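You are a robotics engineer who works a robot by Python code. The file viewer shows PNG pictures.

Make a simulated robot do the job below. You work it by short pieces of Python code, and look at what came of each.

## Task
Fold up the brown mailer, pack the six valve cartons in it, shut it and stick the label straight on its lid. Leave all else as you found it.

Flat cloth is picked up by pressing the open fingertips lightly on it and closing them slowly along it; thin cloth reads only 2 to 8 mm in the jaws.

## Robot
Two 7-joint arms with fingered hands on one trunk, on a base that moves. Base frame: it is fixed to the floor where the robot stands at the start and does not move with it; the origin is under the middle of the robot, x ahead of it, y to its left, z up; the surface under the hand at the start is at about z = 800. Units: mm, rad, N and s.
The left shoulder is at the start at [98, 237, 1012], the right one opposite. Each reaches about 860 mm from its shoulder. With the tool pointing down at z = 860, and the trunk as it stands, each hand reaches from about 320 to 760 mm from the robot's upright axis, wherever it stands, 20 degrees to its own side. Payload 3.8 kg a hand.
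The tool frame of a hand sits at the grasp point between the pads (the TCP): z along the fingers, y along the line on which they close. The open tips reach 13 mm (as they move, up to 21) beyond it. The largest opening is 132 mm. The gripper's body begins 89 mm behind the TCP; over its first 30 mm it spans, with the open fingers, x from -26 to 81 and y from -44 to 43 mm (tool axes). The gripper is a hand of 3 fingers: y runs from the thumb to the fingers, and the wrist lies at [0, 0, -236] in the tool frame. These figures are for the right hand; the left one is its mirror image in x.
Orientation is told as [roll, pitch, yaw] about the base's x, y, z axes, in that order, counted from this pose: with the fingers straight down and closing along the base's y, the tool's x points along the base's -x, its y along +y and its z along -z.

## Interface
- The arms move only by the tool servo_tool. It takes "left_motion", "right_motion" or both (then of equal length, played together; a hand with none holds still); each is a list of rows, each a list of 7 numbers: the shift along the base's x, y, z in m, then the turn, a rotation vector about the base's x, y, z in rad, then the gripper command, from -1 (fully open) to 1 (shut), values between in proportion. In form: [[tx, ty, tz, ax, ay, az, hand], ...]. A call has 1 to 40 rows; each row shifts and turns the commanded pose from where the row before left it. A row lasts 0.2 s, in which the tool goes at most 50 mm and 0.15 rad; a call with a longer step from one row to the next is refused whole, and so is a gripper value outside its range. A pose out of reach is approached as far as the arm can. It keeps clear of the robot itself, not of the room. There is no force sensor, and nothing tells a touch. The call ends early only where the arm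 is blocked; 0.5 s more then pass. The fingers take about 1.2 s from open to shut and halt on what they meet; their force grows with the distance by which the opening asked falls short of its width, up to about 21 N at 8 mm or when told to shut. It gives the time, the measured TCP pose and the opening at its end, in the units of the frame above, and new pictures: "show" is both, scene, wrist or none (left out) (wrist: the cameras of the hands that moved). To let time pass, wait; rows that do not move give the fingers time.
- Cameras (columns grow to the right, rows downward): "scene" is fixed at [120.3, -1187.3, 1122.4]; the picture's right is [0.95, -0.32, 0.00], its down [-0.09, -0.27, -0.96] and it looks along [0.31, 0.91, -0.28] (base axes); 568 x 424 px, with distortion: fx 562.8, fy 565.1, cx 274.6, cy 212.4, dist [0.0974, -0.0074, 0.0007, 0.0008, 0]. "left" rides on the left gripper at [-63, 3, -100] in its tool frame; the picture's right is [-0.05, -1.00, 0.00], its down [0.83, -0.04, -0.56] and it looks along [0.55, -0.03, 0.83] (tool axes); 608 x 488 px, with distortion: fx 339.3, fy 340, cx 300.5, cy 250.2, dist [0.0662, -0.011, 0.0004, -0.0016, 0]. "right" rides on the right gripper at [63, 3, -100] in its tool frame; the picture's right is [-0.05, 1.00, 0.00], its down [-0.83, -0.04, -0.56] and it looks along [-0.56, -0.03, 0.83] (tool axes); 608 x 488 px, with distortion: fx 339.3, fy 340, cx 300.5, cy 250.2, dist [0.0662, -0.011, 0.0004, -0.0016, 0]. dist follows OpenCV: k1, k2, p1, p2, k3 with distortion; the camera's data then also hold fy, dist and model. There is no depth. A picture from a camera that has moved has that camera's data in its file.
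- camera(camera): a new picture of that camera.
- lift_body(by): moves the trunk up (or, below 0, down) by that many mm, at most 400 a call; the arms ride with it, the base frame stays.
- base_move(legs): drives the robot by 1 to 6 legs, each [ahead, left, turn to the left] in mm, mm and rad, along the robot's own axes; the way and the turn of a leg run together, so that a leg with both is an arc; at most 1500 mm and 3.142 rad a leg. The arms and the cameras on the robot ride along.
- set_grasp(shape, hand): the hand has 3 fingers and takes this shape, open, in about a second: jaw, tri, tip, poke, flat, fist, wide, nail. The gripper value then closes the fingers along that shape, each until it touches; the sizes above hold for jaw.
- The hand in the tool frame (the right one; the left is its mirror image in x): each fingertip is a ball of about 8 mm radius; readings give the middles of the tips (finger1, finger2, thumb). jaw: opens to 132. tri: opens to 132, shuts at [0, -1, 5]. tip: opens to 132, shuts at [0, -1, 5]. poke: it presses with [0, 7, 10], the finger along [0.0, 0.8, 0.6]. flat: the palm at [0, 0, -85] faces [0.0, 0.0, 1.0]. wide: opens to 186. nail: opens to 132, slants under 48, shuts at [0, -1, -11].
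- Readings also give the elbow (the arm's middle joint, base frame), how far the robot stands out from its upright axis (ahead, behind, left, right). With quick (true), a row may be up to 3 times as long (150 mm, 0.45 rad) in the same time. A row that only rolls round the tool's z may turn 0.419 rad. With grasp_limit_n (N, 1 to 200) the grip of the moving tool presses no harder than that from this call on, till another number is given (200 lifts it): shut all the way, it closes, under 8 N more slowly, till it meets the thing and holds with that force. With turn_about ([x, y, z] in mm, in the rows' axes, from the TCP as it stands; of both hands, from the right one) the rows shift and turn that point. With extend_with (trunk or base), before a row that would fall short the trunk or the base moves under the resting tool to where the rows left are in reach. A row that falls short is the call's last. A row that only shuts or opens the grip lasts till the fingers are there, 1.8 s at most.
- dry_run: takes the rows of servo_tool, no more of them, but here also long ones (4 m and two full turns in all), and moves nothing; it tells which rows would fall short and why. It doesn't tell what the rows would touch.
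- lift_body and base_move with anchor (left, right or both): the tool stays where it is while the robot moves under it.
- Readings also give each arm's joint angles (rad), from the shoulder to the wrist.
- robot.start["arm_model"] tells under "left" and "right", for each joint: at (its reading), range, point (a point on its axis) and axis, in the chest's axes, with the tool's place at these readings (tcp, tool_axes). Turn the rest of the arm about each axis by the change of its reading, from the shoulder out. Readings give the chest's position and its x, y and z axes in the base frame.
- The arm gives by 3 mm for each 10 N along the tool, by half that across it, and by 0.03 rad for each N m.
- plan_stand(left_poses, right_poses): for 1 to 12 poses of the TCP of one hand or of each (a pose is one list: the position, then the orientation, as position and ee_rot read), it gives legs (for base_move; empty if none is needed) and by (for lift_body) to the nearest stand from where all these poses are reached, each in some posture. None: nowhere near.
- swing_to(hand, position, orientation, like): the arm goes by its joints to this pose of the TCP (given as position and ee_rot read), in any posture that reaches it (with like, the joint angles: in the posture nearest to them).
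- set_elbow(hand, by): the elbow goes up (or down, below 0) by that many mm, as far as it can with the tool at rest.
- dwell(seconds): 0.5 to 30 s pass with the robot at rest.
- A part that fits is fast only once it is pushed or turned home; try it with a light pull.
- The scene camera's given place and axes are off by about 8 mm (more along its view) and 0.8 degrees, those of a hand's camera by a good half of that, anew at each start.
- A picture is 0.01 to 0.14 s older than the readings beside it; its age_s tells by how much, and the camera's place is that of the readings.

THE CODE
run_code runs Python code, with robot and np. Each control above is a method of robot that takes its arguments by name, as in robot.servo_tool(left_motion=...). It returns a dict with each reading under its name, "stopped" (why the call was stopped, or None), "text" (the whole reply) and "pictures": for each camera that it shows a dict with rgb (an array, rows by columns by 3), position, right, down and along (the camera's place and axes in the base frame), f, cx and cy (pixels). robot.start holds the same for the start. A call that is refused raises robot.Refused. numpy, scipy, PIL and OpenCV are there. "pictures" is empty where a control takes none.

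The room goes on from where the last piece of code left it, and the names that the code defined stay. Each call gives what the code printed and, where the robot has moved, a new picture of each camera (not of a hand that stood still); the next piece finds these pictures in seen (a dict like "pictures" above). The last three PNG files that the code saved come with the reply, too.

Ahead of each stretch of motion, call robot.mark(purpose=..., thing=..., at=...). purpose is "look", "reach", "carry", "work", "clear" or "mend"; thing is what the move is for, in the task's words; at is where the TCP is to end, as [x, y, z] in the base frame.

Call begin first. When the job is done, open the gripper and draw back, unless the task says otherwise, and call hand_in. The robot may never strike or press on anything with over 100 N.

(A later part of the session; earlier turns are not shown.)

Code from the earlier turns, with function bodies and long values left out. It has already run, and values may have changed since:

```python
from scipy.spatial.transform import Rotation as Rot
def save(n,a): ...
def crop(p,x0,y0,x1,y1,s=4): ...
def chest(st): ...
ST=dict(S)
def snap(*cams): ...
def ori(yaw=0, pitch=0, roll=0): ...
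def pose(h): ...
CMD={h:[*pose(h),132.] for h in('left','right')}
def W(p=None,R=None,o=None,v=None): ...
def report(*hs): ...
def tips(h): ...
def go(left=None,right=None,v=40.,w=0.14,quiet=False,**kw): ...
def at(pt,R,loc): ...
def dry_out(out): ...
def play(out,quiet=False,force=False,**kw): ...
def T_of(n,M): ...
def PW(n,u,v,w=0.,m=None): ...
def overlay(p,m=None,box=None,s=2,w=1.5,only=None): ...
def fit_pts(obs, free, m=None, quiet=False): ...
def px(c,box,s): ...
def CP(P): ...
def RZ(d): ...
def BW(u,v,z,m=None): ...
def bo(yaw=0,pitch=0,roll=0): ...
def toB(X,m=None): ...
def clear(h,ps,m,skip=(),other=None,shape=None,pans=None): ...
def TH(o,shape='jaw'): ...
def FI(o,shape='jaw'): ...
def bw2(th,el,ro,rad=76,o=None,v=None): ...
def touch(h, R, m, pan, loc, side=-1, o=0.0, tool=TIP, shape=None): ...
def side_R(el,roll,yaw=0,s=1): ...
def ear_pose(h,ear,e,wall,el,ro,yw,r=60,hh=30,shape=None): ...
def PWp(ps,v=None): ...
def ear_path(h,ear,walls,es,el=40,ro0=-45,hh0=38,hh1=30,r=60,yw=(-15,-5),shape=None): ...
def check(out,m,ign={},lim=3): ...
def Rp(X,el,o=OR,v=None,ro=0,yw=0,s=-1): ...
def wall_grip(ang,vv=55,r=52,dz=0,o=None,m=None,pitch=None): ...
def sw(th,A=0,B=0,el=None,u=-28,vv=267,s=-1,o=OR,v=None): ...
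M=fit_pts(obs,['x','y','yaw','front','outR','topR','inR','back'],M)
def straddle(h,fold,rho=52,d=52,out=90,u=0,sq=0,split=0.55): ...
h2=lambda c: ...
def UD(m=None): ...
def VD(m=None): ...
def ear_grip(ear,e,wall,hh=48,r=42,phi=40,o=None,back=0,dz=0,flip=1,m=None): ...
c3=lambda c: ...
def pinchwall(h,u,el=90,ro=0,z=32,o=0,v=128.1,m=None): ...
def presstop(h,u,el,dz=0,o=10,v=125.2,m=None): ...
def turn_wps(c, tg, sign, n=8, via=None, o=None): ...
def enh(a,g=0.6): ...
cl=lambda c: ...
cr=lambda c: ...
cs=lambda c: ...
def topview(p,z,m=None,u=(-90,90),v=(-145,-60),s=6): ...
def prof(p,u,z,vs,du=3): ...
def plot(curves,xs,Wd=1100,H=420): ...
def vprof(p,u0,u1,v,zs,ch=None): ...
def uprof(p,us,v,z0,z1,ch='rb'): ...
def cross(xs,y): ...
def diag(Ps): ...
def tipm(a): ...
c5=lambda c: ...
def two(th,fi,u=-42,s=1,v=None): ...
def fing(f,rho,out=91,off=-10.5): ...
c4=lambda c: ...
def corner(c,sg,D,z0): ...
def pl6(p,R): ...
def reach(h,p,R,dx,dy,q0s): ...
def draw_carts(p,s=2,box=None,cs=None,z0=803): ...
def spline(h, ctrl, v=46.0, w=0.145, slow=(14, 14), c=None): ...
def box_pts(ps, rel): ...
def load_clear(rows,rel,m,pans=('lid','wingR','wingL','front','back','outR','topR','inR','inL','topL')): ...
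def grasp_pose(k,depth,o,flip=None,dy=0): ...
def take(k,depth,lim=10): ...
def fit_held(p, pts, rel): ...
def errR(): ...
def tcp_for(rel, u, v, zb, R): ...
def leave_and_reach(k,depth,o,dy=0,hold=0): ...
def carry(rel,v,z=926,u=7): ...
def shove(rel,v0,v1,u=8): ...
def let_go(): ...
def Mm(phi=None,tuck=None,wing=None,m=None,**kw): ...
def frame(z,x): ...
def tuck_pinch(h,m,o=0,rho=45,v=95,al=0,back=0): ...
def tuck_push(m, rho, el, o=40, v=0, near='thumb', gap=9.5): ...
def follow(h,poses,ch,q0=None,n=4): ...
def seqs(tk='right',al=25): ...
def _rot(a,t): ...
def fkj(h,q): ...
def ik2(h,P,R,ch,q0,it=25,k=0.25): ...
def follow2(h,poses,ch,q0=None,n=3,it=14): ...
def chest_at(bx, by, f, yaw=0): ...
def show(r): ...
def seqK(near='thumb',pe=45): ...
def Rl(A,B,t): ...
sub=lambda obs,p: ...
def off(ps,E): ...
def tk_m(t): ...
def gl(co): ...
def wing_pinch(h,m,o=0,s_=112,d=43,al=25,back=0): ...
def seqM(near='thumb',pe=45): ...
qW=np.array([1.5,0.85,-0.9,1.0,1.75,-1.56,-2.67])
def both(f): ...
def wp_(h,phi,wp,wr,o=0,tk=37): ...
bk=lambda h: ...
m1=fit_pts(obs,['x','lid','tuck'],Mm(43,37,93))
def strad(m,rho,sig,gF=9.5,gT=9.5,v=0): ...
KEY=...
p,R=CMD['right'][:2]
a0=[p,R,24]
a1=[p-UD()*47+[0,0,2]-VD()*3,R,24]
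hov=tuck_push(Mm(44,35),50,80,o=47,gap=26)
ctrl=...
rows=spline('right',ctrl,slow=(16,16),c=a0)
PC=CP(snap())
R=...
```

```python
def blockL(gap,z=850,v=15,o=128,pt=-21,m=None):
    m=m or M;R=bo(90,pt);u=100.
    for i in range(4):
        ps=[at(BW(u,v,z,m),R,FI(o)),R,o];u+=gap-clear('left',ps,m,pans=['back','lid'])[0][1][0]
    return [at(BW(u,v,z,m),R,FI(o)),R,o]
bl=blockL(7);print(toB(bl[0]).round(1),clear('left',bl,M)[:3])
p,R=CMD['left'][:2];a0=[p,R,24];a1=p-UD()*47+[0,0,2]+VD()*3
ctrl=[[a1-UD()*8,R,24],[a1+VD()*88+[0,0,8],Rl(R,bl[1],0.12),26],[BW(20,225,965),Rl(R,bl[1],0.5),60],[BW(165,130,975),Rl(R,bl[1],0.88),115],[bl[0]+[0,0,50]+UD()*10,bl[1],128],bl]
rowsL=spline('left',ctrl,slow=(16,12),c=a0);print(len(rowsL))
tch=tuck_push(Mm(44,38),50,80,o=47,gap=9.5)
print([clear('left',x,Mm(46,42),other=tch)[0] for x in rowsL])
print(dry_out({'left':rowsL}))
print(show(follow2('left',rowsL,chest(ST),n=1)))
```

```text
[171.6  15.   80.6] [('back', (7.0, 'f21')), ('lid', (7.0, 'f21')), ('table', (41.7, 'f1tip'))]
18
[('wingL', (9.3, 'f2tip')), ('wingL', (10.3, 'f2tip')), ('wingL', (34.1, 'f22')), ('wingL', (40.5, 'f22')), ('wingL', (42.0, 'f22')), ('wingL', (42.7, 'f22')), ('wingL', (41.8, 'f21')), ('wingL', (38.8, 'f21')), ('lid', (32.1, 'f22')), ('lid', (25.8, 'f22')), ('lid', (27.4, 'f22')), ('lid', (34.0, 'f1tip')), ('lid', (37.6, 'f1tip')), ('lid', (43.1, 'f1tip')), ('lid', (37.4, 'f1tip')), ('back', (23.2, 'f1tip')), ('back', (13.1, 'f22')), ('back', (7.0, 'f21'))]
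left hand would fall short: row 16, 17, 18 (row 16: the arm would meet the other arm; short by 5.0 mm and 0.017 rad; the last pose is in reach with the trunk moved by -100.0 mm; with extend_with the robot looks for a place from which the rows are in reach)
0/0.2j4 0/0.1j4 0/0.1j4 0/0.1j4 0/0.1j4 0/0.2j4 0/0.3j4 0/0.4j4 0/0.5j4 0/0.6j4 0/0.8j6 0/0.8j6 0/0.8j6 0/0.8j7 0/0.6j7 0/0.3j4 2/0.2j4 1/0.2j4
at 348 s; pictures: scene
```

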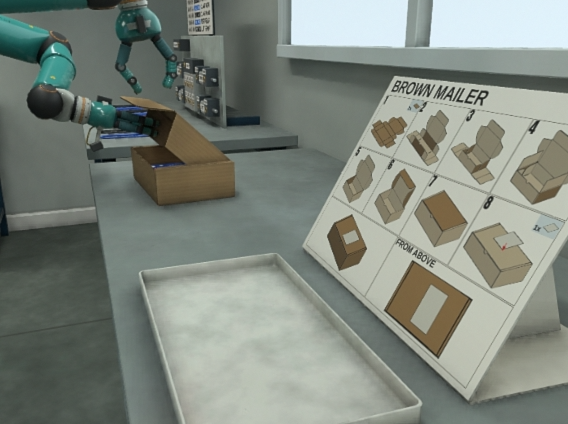

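```python
def blockL(gap,z=850,v=25,o=128,pt=-20,ro=-20,m=None):
    m=m or M;R=RZ(m['yaw'])@Rot.from_euler('x',ro,degrees=True).as_matrix()@ori(90,pt);u=100.
    for i in range(4):
        ps=[at(BW(u,v,z,m),R,FI(o)),R,o];u+=gap-clear('left',ps,m,pans=['back','lid'])[0][1][0]
    return [at(BW(u,v,z,m),R,FI(o)),R,o]
bl=blockL(7);print(toB(bl[0]).round(1),toB(bl[0]-236*bl[1][:,2]).round(),clear('left',bl,M)[:3])
ctrl=[[a1-UD()*8,R,24],[a1+VD()*88+[0,0,8],Rl(R,bl[1],0.12),26],[BW(30,235,960),Rl(R,bl[1],0.5),60],[BW(168,160,960),Rl(R,bl[1],0.88),115],[bl[0]+[0,0,40]+UD()*10+VD()*25,bl[1],128],bl]
rowsL=spline('left',ctrl,slow=(16,12),c=a0);print(len(rowsL))
print([clear('left',x,Mm(46,42),other=tch)[0] for x in rowsL])
print(dry_out({'left':rowsL}))
KEY=[(44,40,50,80,47),(43,52,48.5,77,46),(41.5,66,46.5,74,45),(39.5,80,44.5,70,43),(37,94,42.5,66,41.5),(34,106,40.5,62,39.5),(29,108,39.5,58,39),(24,108,38.5,54,38.5),(19,106,37,51,37.5)]
seqR=[tuck_push(Mm(k[0],k[1]),*k[2:]) for k in KEY]
print([clear('right',x,Mm(k[0],k[1]),pans=['lid'])[0][1] for x,k in zip(seqR,KEY)])
n=len(rowsL);print(dry_out({'left':rowsL+[bl]*len(seqR),'right':[tch]*n+seqR}))
```

```text
[172.2  35.1  77.7] [ 92. 111. 286.] [('back', (7.0, 'f11')), ('lid', (7.0, 'f11')), ('table', (37.6, 'f1tip'))]
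17
[('wingL', (9.5, 'f2tip')), ('wingL', (10.4, 'f2tip')), ('wingL', (34.8, 'f22')), ('wingL', (42.7, 'f22')), ('wingL', (46.2, 'f22')), ('wingL', (49.6, 'f21')), ('wingL', (51.1, 'f22')), ('wingL', (48.9, 'f22')), ('lid', (44.5, 'f22')), ('lid', (41.8, 'f22')), ('lid', (41.0, 'f2tip')), ('lid', (41.0, 'f1tip')), ('lid', (36.0, 'f1tip')), ('back', (28.3, 'f1tip')), ('back', (19.5, 'f12')), ('back', (11.4, 'f12')), ('back', (7.0, 'f11'))]
every row is in reach
[(17.4, 'f1tip'), (9.8, 'f1tip'), (3.6, 'f2tip'), (-0.5, 'f2tip'), (-1.9, 'f2tip'), (-1.7, 'f1tip'), (-1.5, 'f1tip'), (-1.5, 'f1tip'), (-2.0, 'f1tip')]
every row is in reach
at 348 s; pictures: scene
```

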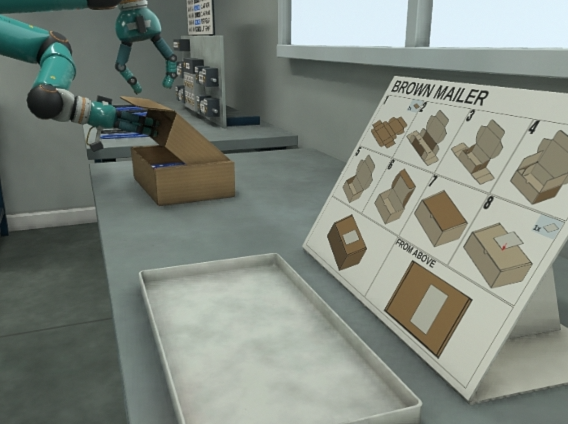

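```python
ER=np.array([-3.6,0.3,-0.4])
robot.mark(purpose='reach',thing='mailer tuck flap',at=tch[0].round().tolist())
go(right=[PWp(off(tch,ER),10)],quiet=True)
robot.mark(purpose='clear',thing='mailer lid wing',at=a1.round().tolist())
go(left=[W(o=24)],quiet=True)
s0=CP(snap('scene'))['scene']
ok=True
robot.mark(purpose='reach',thing='mailer back wall',at=bl[0].round().tolist())
save('s0.png',overlay(s0,Mm(44,39),box=(110,70,250,215),s=6))
report()
```

```text
left pos [283.8 168.9 921.1] err [ 0.7 -0.6  0.2] rot err [0.  0.1 0.1] open 25.3 tips [[-11.4, 18.5, 4.4], [12.9, 20.2, 5.5], [0.2, -21.0, 5.0]] 
    q [1.333, 0.808, -1.651, 2.224, -0.171, -1.742, 0.44] elb [78.4, 422.6, 1087.9] t 349.5
right pos [ 275.4   51.2 1012.2] err [-2.1 -0.3 -0.5] rot err [-0.4  0.4 -0.2] open 45.8 tips [[11.8, 31.5, 6.5], [-12.3, 31.5, 6.4], [-0.1, -33.4, 4.6]] 
    q [1.728, 0.593, -1.121, 1.609, 1.445, -1.696, 1.358] elb [172.7, -237.1, 1198.2] t 349.5
at 350 s; pictures: scene, right, left, s0.png
```

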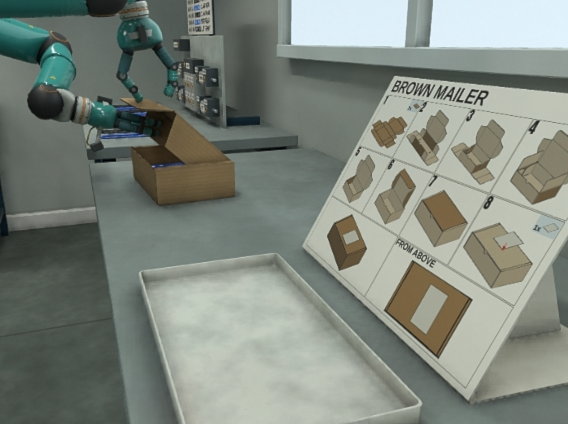

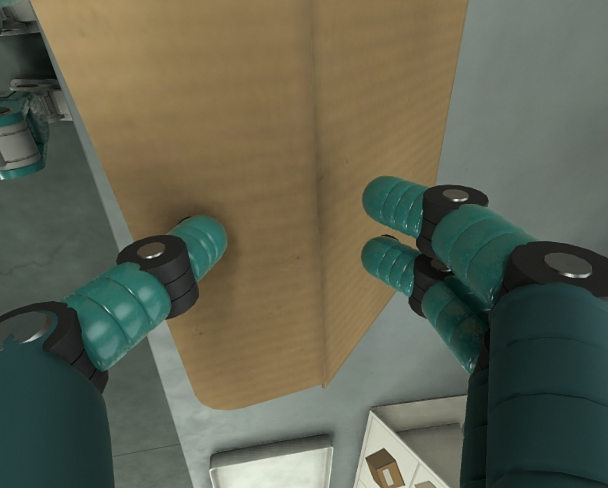

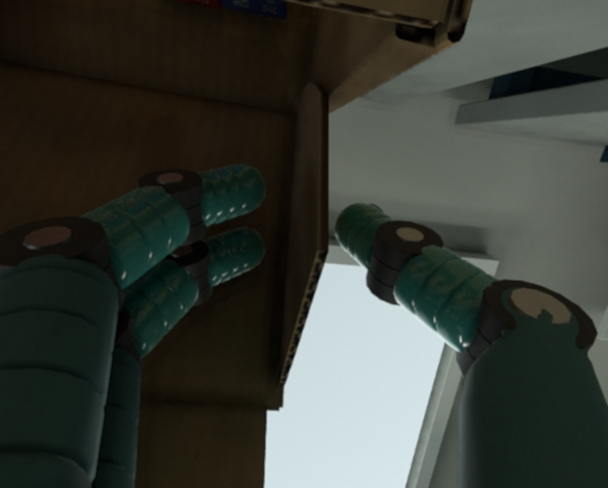

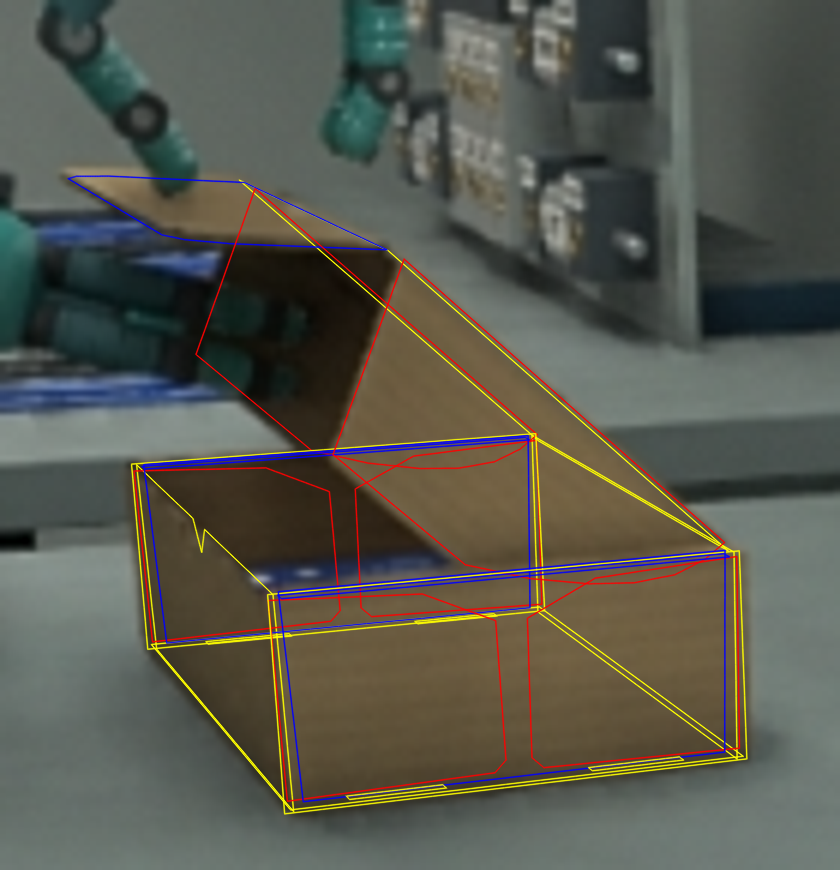

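```python
robot.mark(purpose='reach',thing='mailer back wall',at=bl[0].round().tolist())
play({'left':rowsL},quiet=True);report()
PC=CP(snap());m_=Mm(43,37);save('l.png',overlay(PC['left'],m_));save('s.png',overlay(PC['scene'],m_,box=(110,50,310,220),s=6))
```

```text
left pos [493.4 100.  876.2] err [ 0.4 -2.4 -1.5] rot err [-0.1  0.2 -0.2] open 129.7 tips [[-11.8, 72.5, 6.1], [12.6, 71.9, 6.0], [0.0, -73.2, 3.7]] 
    q [1.864, 0.356, -2.248, 0.66, -0.424, 0.679, 0.33] elb [136.0, 252.7, 1192.7] t 353.6
right pos [ 275.    51.2 1012.4] err [-2.5 -0.3 -0.3] rot err [-0.4  0.4 -0.3] open 45.5 tips [[11.8, 31.5, 6.5], [-11.7, 31.9, 6.1], [-0.1, -33.4, 4.6]] 
    q [1.728, 0.593, -1.121, 1.609, 1.445, -1.696, 1.36] elb [172.7, -237.1, 1198.2] t 353.6
at 354 s; pictures: scene, left, l.png, s.png
```

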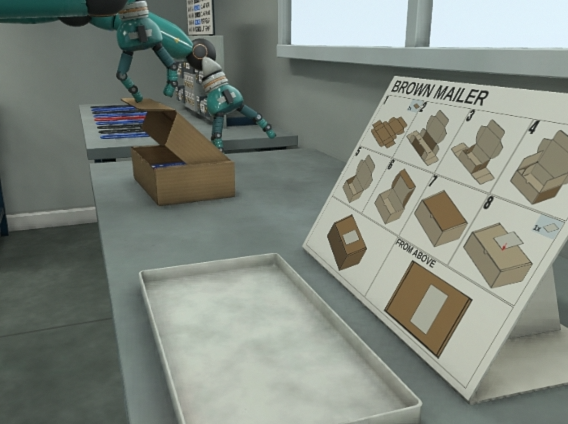

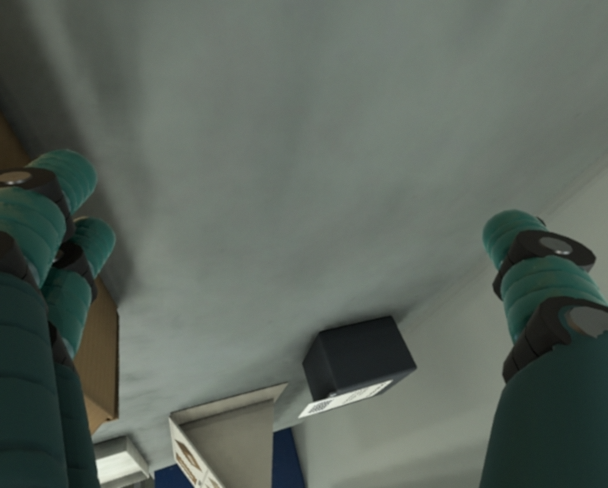

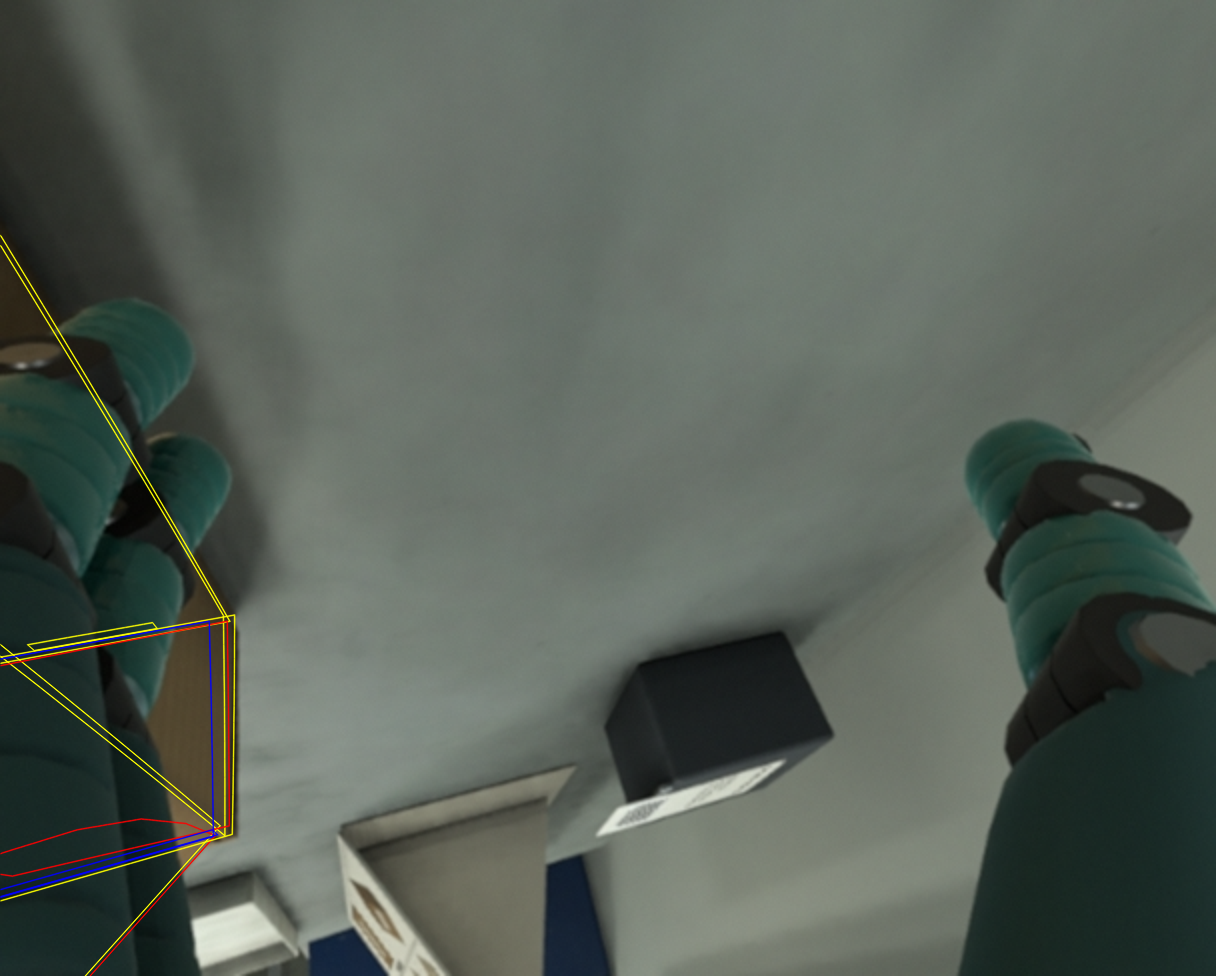

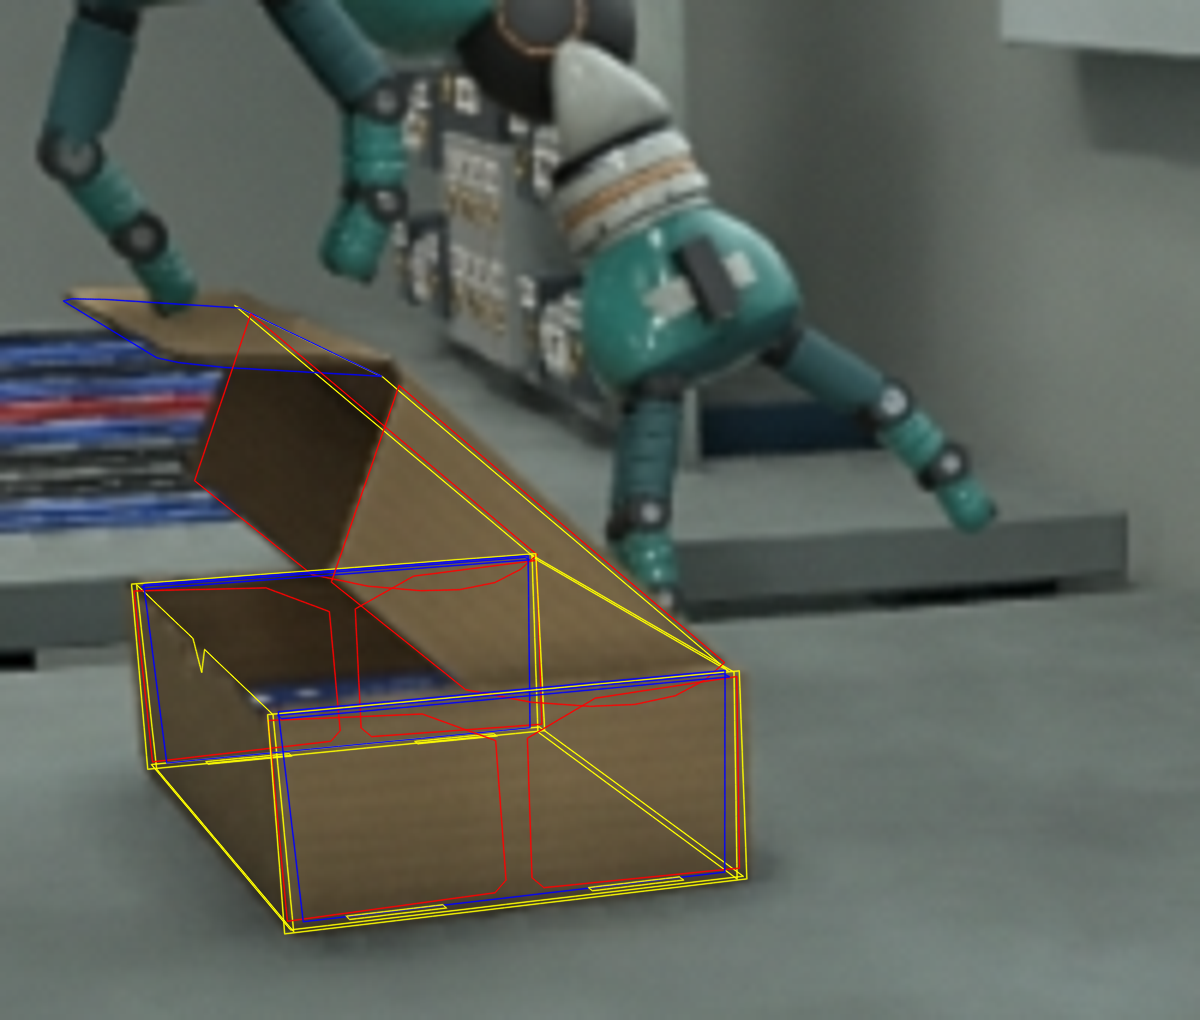

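```python
ER=np.array([-2.5,-0.3,-0.4])
bl1=[CMD['left'][0]-UD()*6.5,CMD['left'][1],128]
KEY=[(44,44,50,79,47),(43,54,48.5,77,46),(41.5,66,46.5,74,45),(39.5,80,44.5,70,43.5),(37,94,42.5,66,42.5),(34,106,40.5,62,40.5)]
Rr=[PWp(off(tuck_push(Mm(k[0],k[1]),*k[2:]),ER),9) for k in KEY]
robot.mark(purpose='work',thing='mailer tuck flap',at=Rr[-1][0].round().tolist())
go(left=[PWp(bl1)],right=Rr,quiet=True);report()
PC=CP(snap());m_=Mm(34,106);save('r.png',overlay(PC['right'],m_));save('s.png',np.hstack([overlay(PC['scene'],m_,box=(110,70,250,215),s=6),enh(crop(PC['scene'],110,70,250,215,6),0.7)]))
```

```text
left pos [487.7 101.4 877.7] err [ 1.2 -0.5  0. ] rot err [-0.2 -0.  -0.1] open 127.5 tips [[-11.5, 71.7, 4.4], [12.5, 70.7, 5.2], [0.0, -73.2, 3.7]] 
    q [1.887, 0.382, -2.262, 0.735, -0.431, 0.637, 0.349] elb [139.7, 259.5, 1204.0] t 356.2
right pos [275.6  53.2 951.2] err [-3.1  1.   2.8] rot err [0.1 0.6 0.1] open 41.5 tips [[12.0, 27.5, 5.5], [-12.7, 27.4, 5.0], [0.4, -30.5, 3.2]] 
    q [1.621, 0.614, -1.265, 1.897, 1.033, -1.583, 1.606] elb [170.2, -253.6, 1164.6] t 356.2
at 356 s; pictures: scene, right, left, r.png, s.png
```

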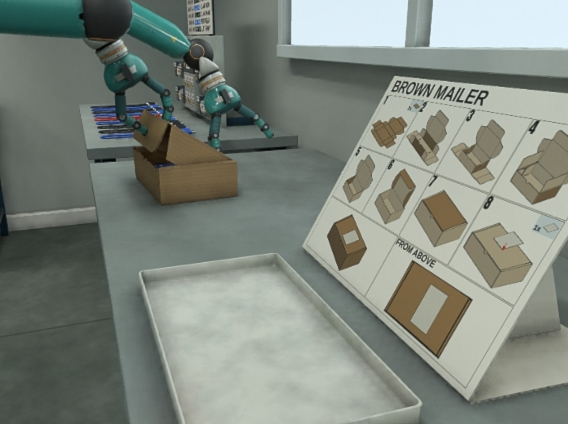

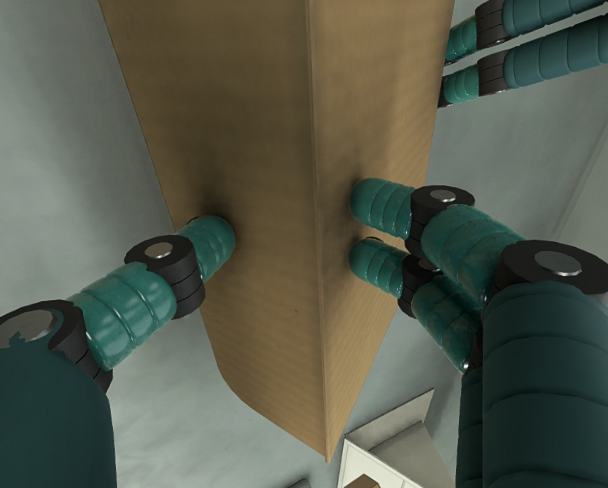

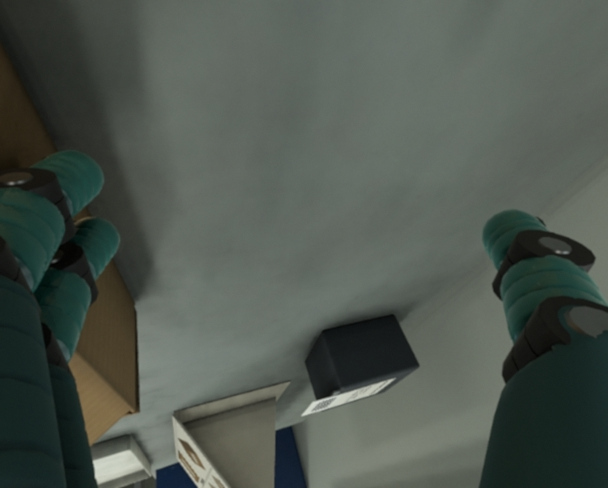

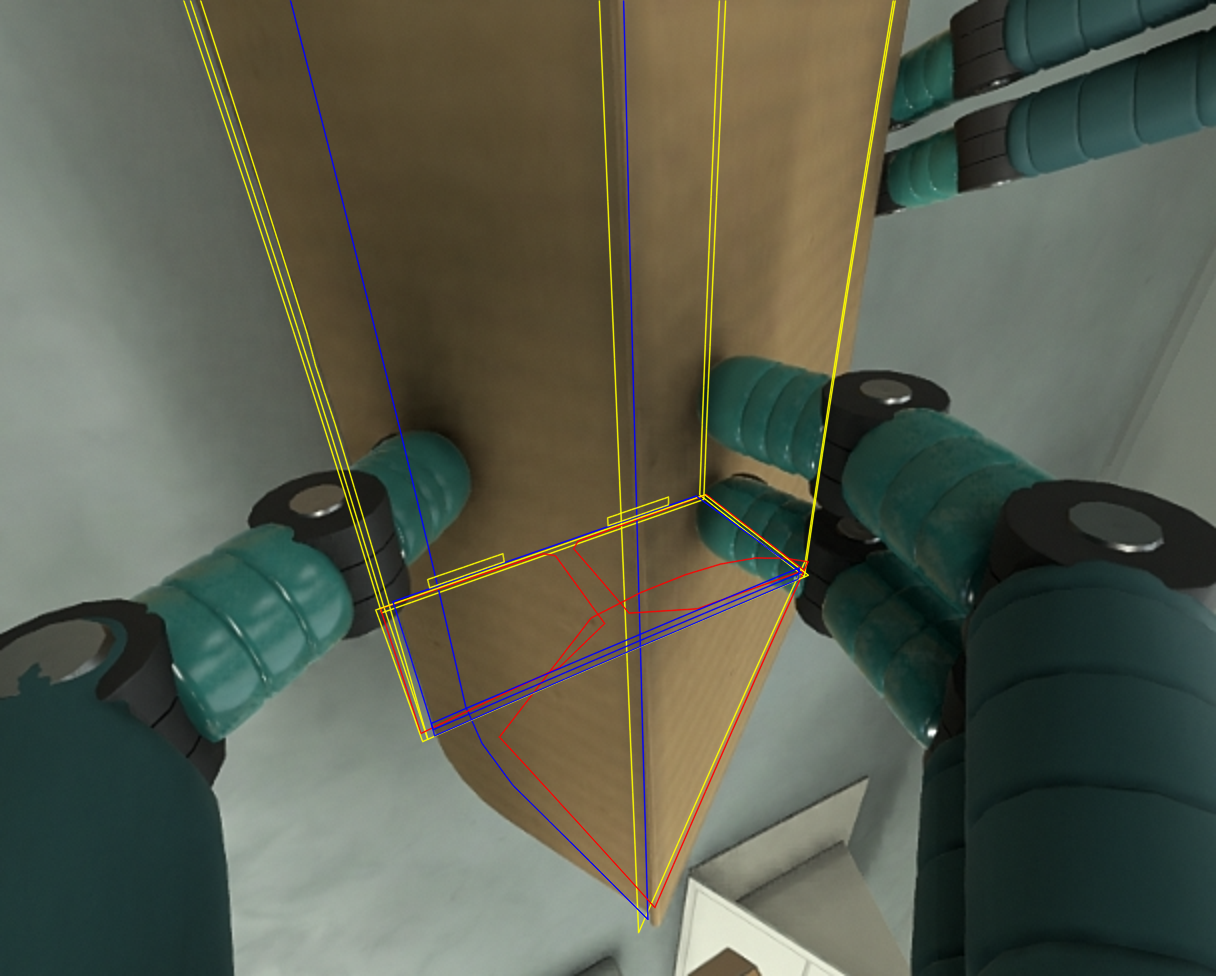

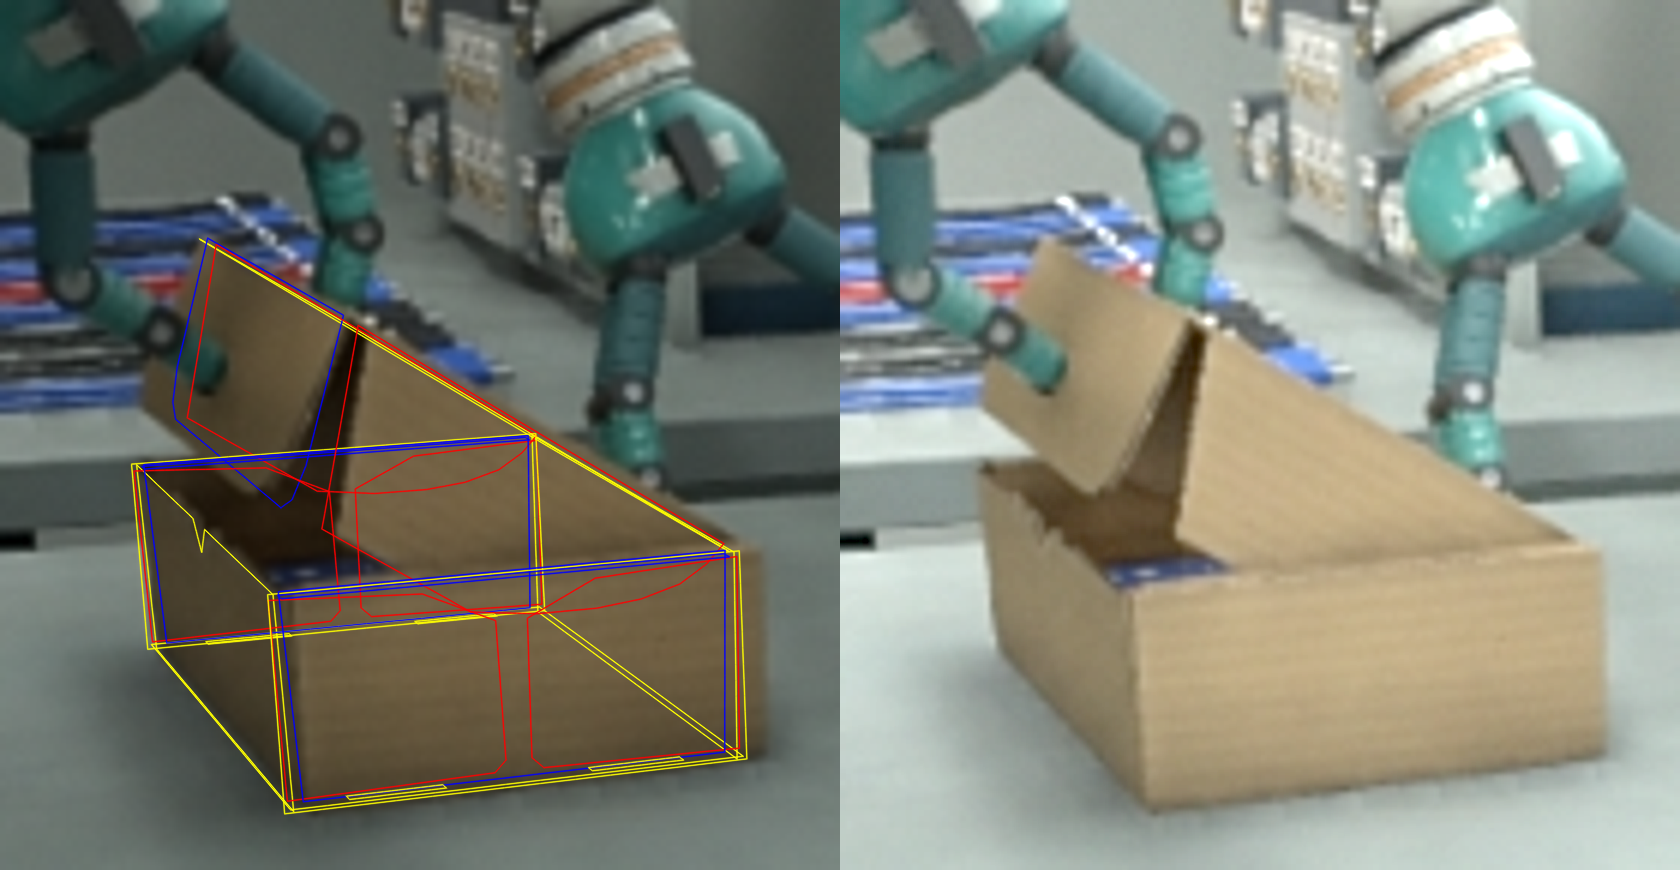

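```python
sc_,r_,l_=PC['scene'],PC['right'],PC['left'];bs=np.array([110,70]);sp=lambda c:px((c[0]-840,c[1]),bs,6)
obs=[(sc_,'outR',(83,-130.2,-1.5),sp((1607,752))),(sc_,'outR',(83,-207.8,-1.5),sp((1600,547))),(sc_,'outR',(-83,-130.2,-1.5),sp((1145,810))),(sc_,'outR',(-83,-207.8,-1.5),sp((1131,594))),
 (sc_,'front',(-156.6,128.5,-1.5),sp((979,464))),(sc_,'lid',(316.3,-120.8,0),sp((1198,322))),(sc_,'lid',(316.3,120.8,-1.5),sp((1040,240))),
 (sc_,'tuck',(386,-90,-1.5),(386,90,-1.5),sp((1040,452))),
 (r_,'lid',(317,-120.8,-1),h2((656,924))),(r_,'lid',(317,-100,-1.2),(317,100,-1.2),h2((622,20))),(r_,'tuck',(386,-90,-1.5),(386,90,-1.5),h2((203,10))),(r_,'tuck',(386,-90,-1.5),(386,90,-1.5),h2((425,700))),
 (r_,'lid',(156,-100,-1.5),(156,100,-1.5),h2((907,10))),(r_,'lid',(156,-100,-1.5),(156,100,-1.5),h2((856,350))),
 (l_,'outR',(83,-130.2,-1.5),(136,306)),(l_,'outR',(83,-207.8,-1.5),(139,410))]
m1=fit_pts(obs,['x','y','yaw','lid','tuck'],Mm(34,98));print('phi',180-m1['back']-m1['lid'])
T=tips('right');Rt,tt=T_of('tuck',m1);Rd,td=T_of('lid',m1)
print('thumb on tuck',((T[2]-tt)@Rt-[316.3,0,0]).round(1),'fingers on lid',((T[:2]-td)@Rd-[316.3,0,0]).round(1))
print('tip',toB(PW('tuck',386,0,-1.5,m1),m1).round(1),'front top inner',toB(PW('front',-156.6,0,1.5,m1),m1).round(1))
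print(clear('left',[*pose('left'),127],m1,pans=['back','lid']))
save('r.png',overlay(r_,m1))
```

```text
{'x': 327.6, 'y': 55.2, 'yaw': 4.9, 'lid': 58.0, 'tuck': 95.1} res [-0.5  1.4 -0.6  0.   0.   1.3 -0.5 -0.3 -0.8  0.2 -0.2  0.1  0.8 -0.3  0.9  0.2  0.2  0.1  0.1 -0.3 -1.6  0.3  0.2 -1.9  0.3  2.1]
phi 33.026059461594826
thumb on tuck [38.5  3.3 -9. ] fingers on lid [[-25.1  14.1 -10.3]
 [-24.3 -10.6 -10.2]]
tip [-85.5   0.  103.2] front top inner [-81.3  -0.   77.1]
[('back', (-1.4, 'f11')), ('lid', (-1.4, 'f11')), ('table', (37.8, 'f1tip'))]
at 356 s; pictures: r.png
```

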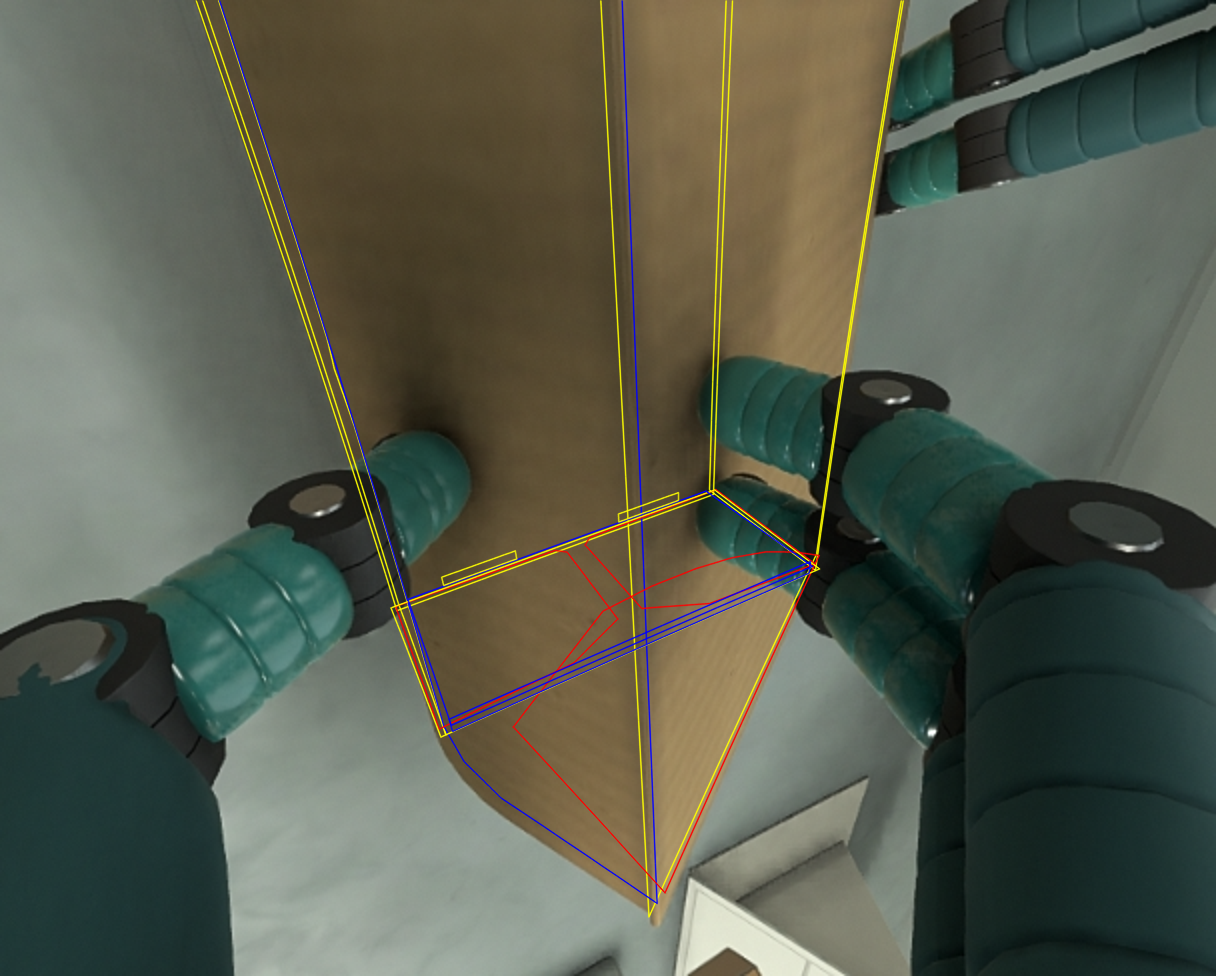

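```python
M.update(m1)
now=strad(Mm(33,95.1),38.5,24.7,10.2,9.0,v=2.5);E2=now[0]-CMD['right'][0];do=CMD['right'][2]-now[2]
print(E2,do,np.degrees(Rot.from_matrix(now[1]@CMD['right'][1].T).as_rotvec()).round(1))
def sR(phi,tk,rho,sig,gF=9.8):
    x=strad(Mm(phi,tk),rho,sig,gF,9.0,v=2.5);return [x[0]-E2,x[1],x[2]+do]
KEY=[(32.5,101,38,24.7),(31.5,106.5,37.5,24.7),(29.5,110,37,24.7),(27,110.5,37,24.7)]
Rr=[sR(*k) for k in KEY];print([(toB(x[0]).round(1),round(x[2],1)) for x in Rr],toB(CMD['right'][0]),CMD['right'][2])
```

```text
[-4.16177262  0.88525827  2.44906192] -0.07714091201845008 [-0.2  2.5  0.9]
[(array([-48.2,   1.3, 146. ]), np.float64(38.1)), (array([-48. ,   1.3, 142.8]), np.float64(36.0)), (array([-49.3,   1.3, 137.7]), np.float64(34.5)), (array([-51.8,   1.3, 131.6]), np.float64(34.3))] [-48.90597119   1.25959276 148.42926354] 40.5
at 356 s; pictures: none, as the robot has not moved
```

```python
from scipy.optimize import brentq
def sRo(phi,tk,rho,o=40.5,gF=10.4):
    sg=brentq(lambda s:sR(phi,tk,rho,s,gF)[2]-o,10,60);x=sR(phi,tk,rho,sg,gF);return [x[0],x[1],o],sg
KEY=[(32.5,101,38),(31.5,106.5,37.3),(29.5,110,36.6),(27.5,110.5,36.4)]
Rr=[sRo(*k) for k in KEY];print([(toB(x[0]).round(1),round(sg,1),round(np.degrees(np.arcsin(-x[1][2,2])),1)) for x,sg in Rr])
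robot.mark(purpose='work',thing='mailer tuck flap',at=Rr[-1][0][0].round().tolist())
go(right=[PWp(x,7) for x,_ in Rr],quiet=True);report()
PC=CP(snap());m_=Mm(27.5,109);save('r.png',overlay(PC['right'],m_));save('s.png',np.hstack([overlay(PC['scene'],m_,box=(110,70,250,215),s=6),enh(crop(PC['scene'],110,70,250,215,6),0.7)]))
```

```text
[(array([-46.2,   1.3, 145.3]), 28.5, np.float64(63.9)), (array([-43.6,   1.3, 141.1]), 33.2, np.float64(64.2)), (array([-43.2,   1.3, 135.6]), 36.6, np.float64(63.7)), (array([-44.8,   1.3, 131. ]), 37.2, np.float64(62.1))]
left pos [488.  101.4 877.6] err [ 1.5 -0.5 -0.1] rot err [-0.4 -0.  -0.2] open 128.2 tips [[-11.8, 72.2, 5.8], [11.6, 71.7, 4.8], [0.0, -73.2, 3.7]] 
    q [1.894, 0.386, -2.264, 0.744, -0.431, 0.632, 0.353] elb [141.2, 258.5, 1202.0] t 357.5
right pos [279.2  53.4 932. ] err [-3.7  0.8  1. ] rot err [0.2 0.6 0.1] open 39.7 tips [[12.2, 28.6, 5.5], [-12.0, 29.7, 6.2], [0.4, -29.4, 4.0]] 
    q [1.609, 0.616, -1.297, 1.881, 1.009, -1.538, 1.592] elb [169.6, -253.9, 1155.4] t 357.5
at 357 s; pictures: scene, right, r.png, s.png
```

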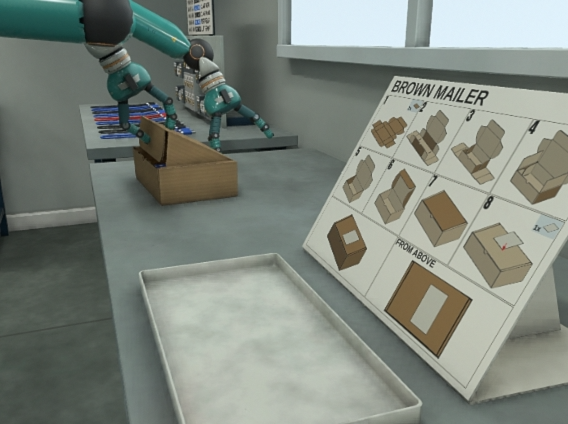

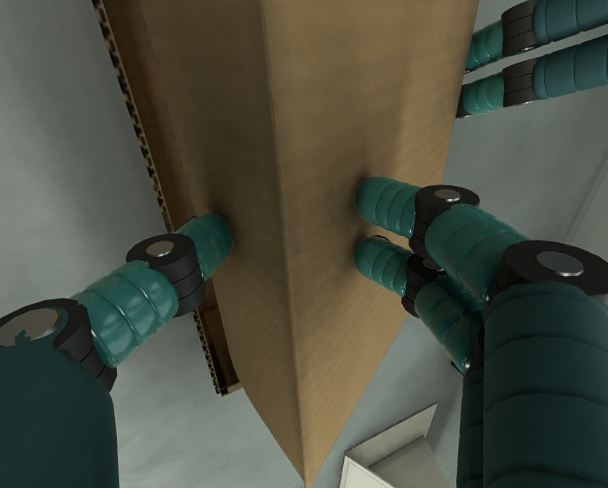

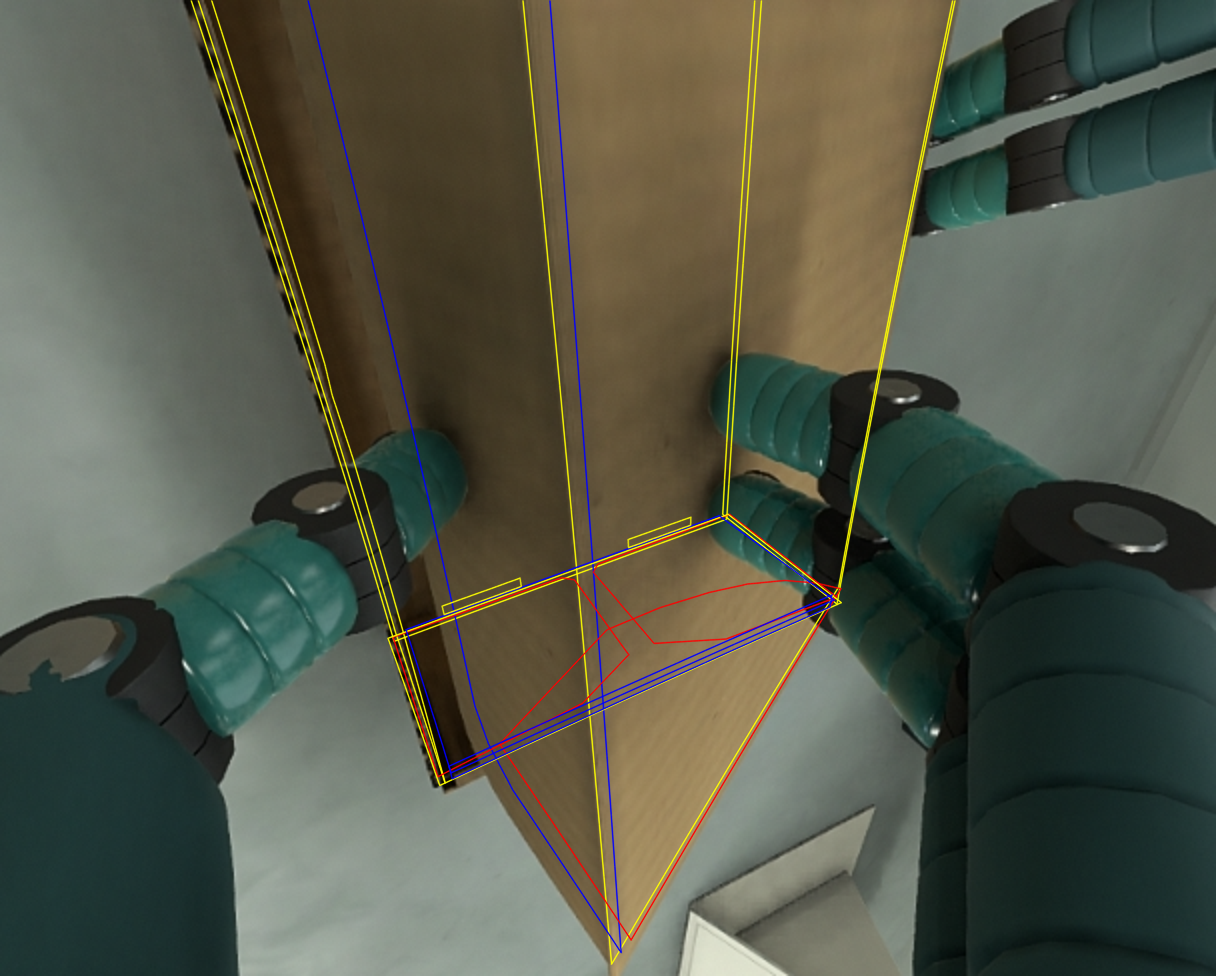

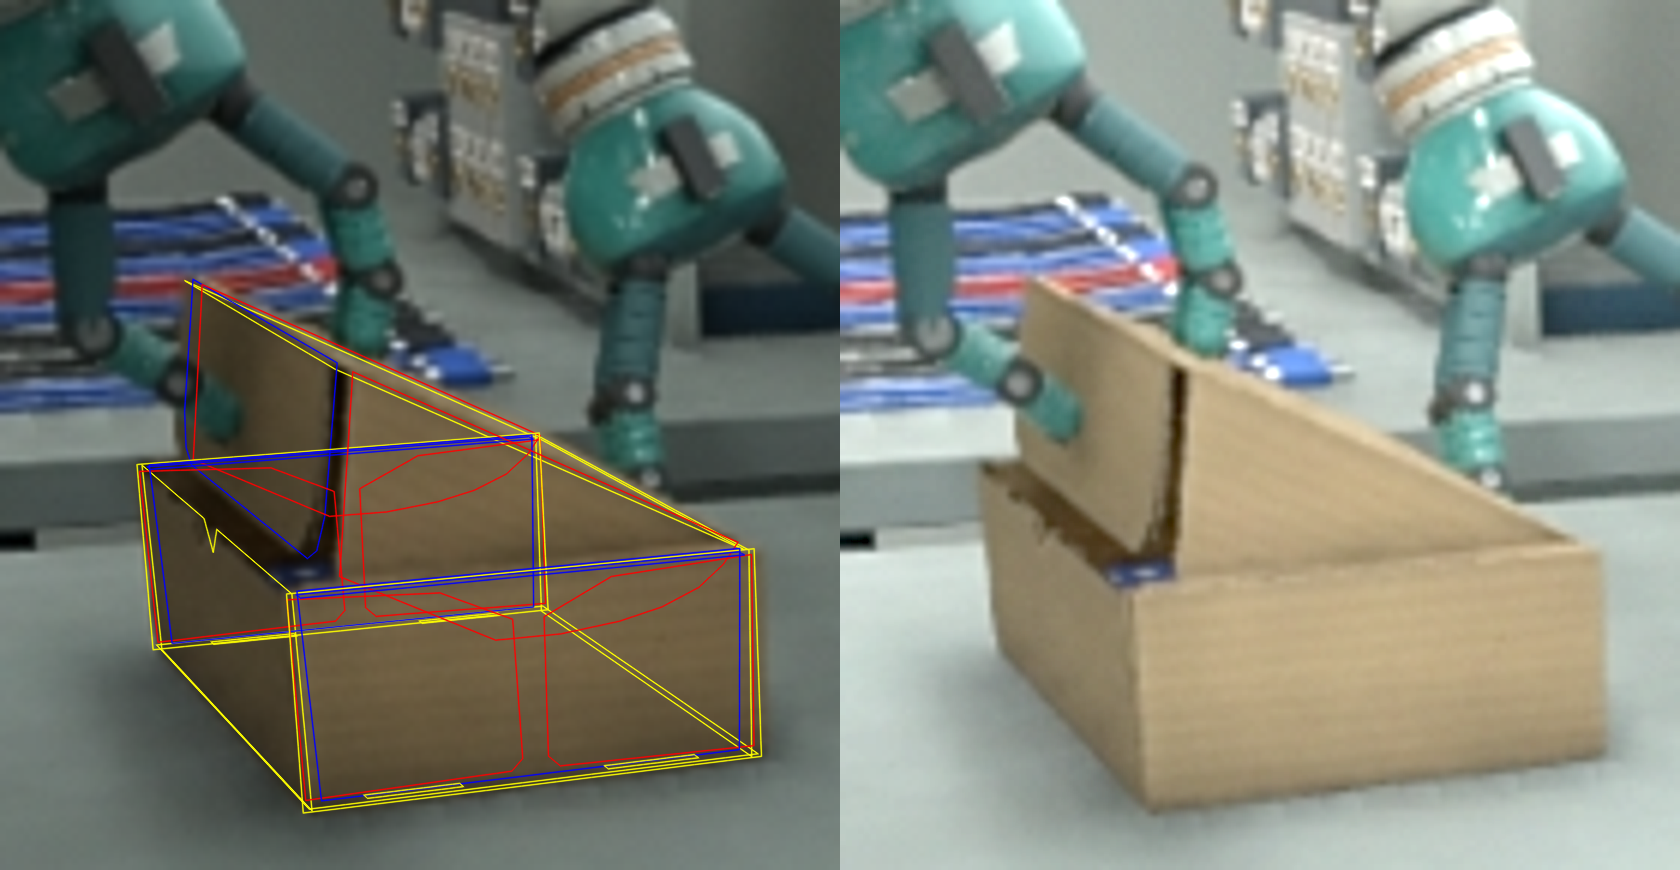

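```python
def lid_press(phi,sig,el,o,gF=9.3,E=None,v=2.5):
    m=Mm(phi,95);R=bo(-90,-(90-el));return [at(PW('lid',316.3-sig,v,-gF,m),R,FI(o))-(np.array([-3.6,0.8,1.0]) if E is None else E),R,o]
A_=[sRo(*k)[0] for k in[(25,110,36.2),(22,109,36),(19.5,107.5,36)]]
T_=A_[-1];Rd,td=T_of('lid',Mm(19.5));print('fingers',((T_[0]+[-3.6,0.8,1]+T_[1]@FI(40.5)-td)@Rd-[316.3,0,0]).round(1),np.degrees(np.arcsin(-T_[1][2,2])))
B_=[lid_press(18.7,35.5,61,49),lid_press(17.5,35.5,66,57),lid_press(15,35.5,70,58),lid_press(12,35.5,73,58)]
for x,ph in zip(A_+B_,(25,22,19.5,18.7,17.5,15,12)):print(ph,toB(x[0]+x[1]@TH(x[2])+[-3.6,0.8,1]).round(1),clear('right',[x[0]+[-3.6,0.8,1],x[1],x[2]],Mm(ph,100),pans=['front','lid']))
robot.mark(purpose='work',thing='mailer lid',at=B_[-1][0].round().tolist())
go(right=[PWp(x,8) for x in A_+B_],quiet=True);report()
PC=CP(snap());m_=Mm(12,96);save('r.png',overlay(PC['right'],m_));save('s.png',np.hstack([overlay(PC['scene'],m_,box=(110,70,250,215),s=6),enh(crop(PC['scene'],110,70,250,215,6),0.7)]))
```

```text
fingers [-36.8   2.4  -8.9] 54.44821593931327
25 [-74.1   2.4 108.2] [('lid', (-0.8, 'f2tip')), ('front', (23.7, 'thtip')), ('table', (99.9, 'thtip'))]
22 [-76.2   2.4 100.4] [('lid', (-0.9, 'f1tip')), ('front', (15.9, 'thtip')), ('table', (92.1, 'thtip'))]
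19.5 [-78.1   2.4  93.6] [('lid', (-0.9, 'f1tip')), ('front', (9.5, 'thtip')), ('table', (85.3, 'thtip'))]
18.7 [-90.7   2.5  94.4] [('lid', (-0.5, 'f1tip')), ('front', (11.1, 'thtip')), ('table', (86.1, 'thtip'))]
17.5 [-101.5    2.5   93.9] [('lid', (-0.5, 'f1tip')), ('front', (16.8, 'thtip')), ('table', (85.6, 'thtip'))]
15 [-106.2    2.5   93.3] [('lid', (-0.5, 'f1tip')), ('front', (20.0, 'thtip')), ('table', (85.0, 'thtip'))]
12 [-109.4    2.5   90.9] [('lid', (-0.5, 'f1tip')), ('front', (21.4, 'thtip')), ('table', (82.6, 'thtip'))]
left pos [487.8 101.4 877.6] err [ 1.3 -0.5 -0.1] rot err [-0.3  0.  -0.2] open 128.3 tips [[-11.8, 72.2, 5.8], [11.6, 71.7, 4.8], [0.0, -73.2, 3.7]] 
    q [1.885, 0.38, -2.26, 0.733, -0.429, 0.639, 0.349] elb [141.8, 257.5, 1202.4] t 359.4
right pos [256.5  50.9 908. ] err [-0.5  0.4  3.2] rot err [-0.1 -0.1 -0.3] open 60.9 tips [[12.4, 40.6, 4.9], [-11.9, 40.1, 4.4], [0.1, -37.6, 3.4]] 
    q [1.573, 0.593, -1.281, 1.81, 1.157, -1.531, 1.531] elb [167.9, -253.1, 1148.0] t 359.4
at 359 s; pictures: scene, right, r.png, s.png
```

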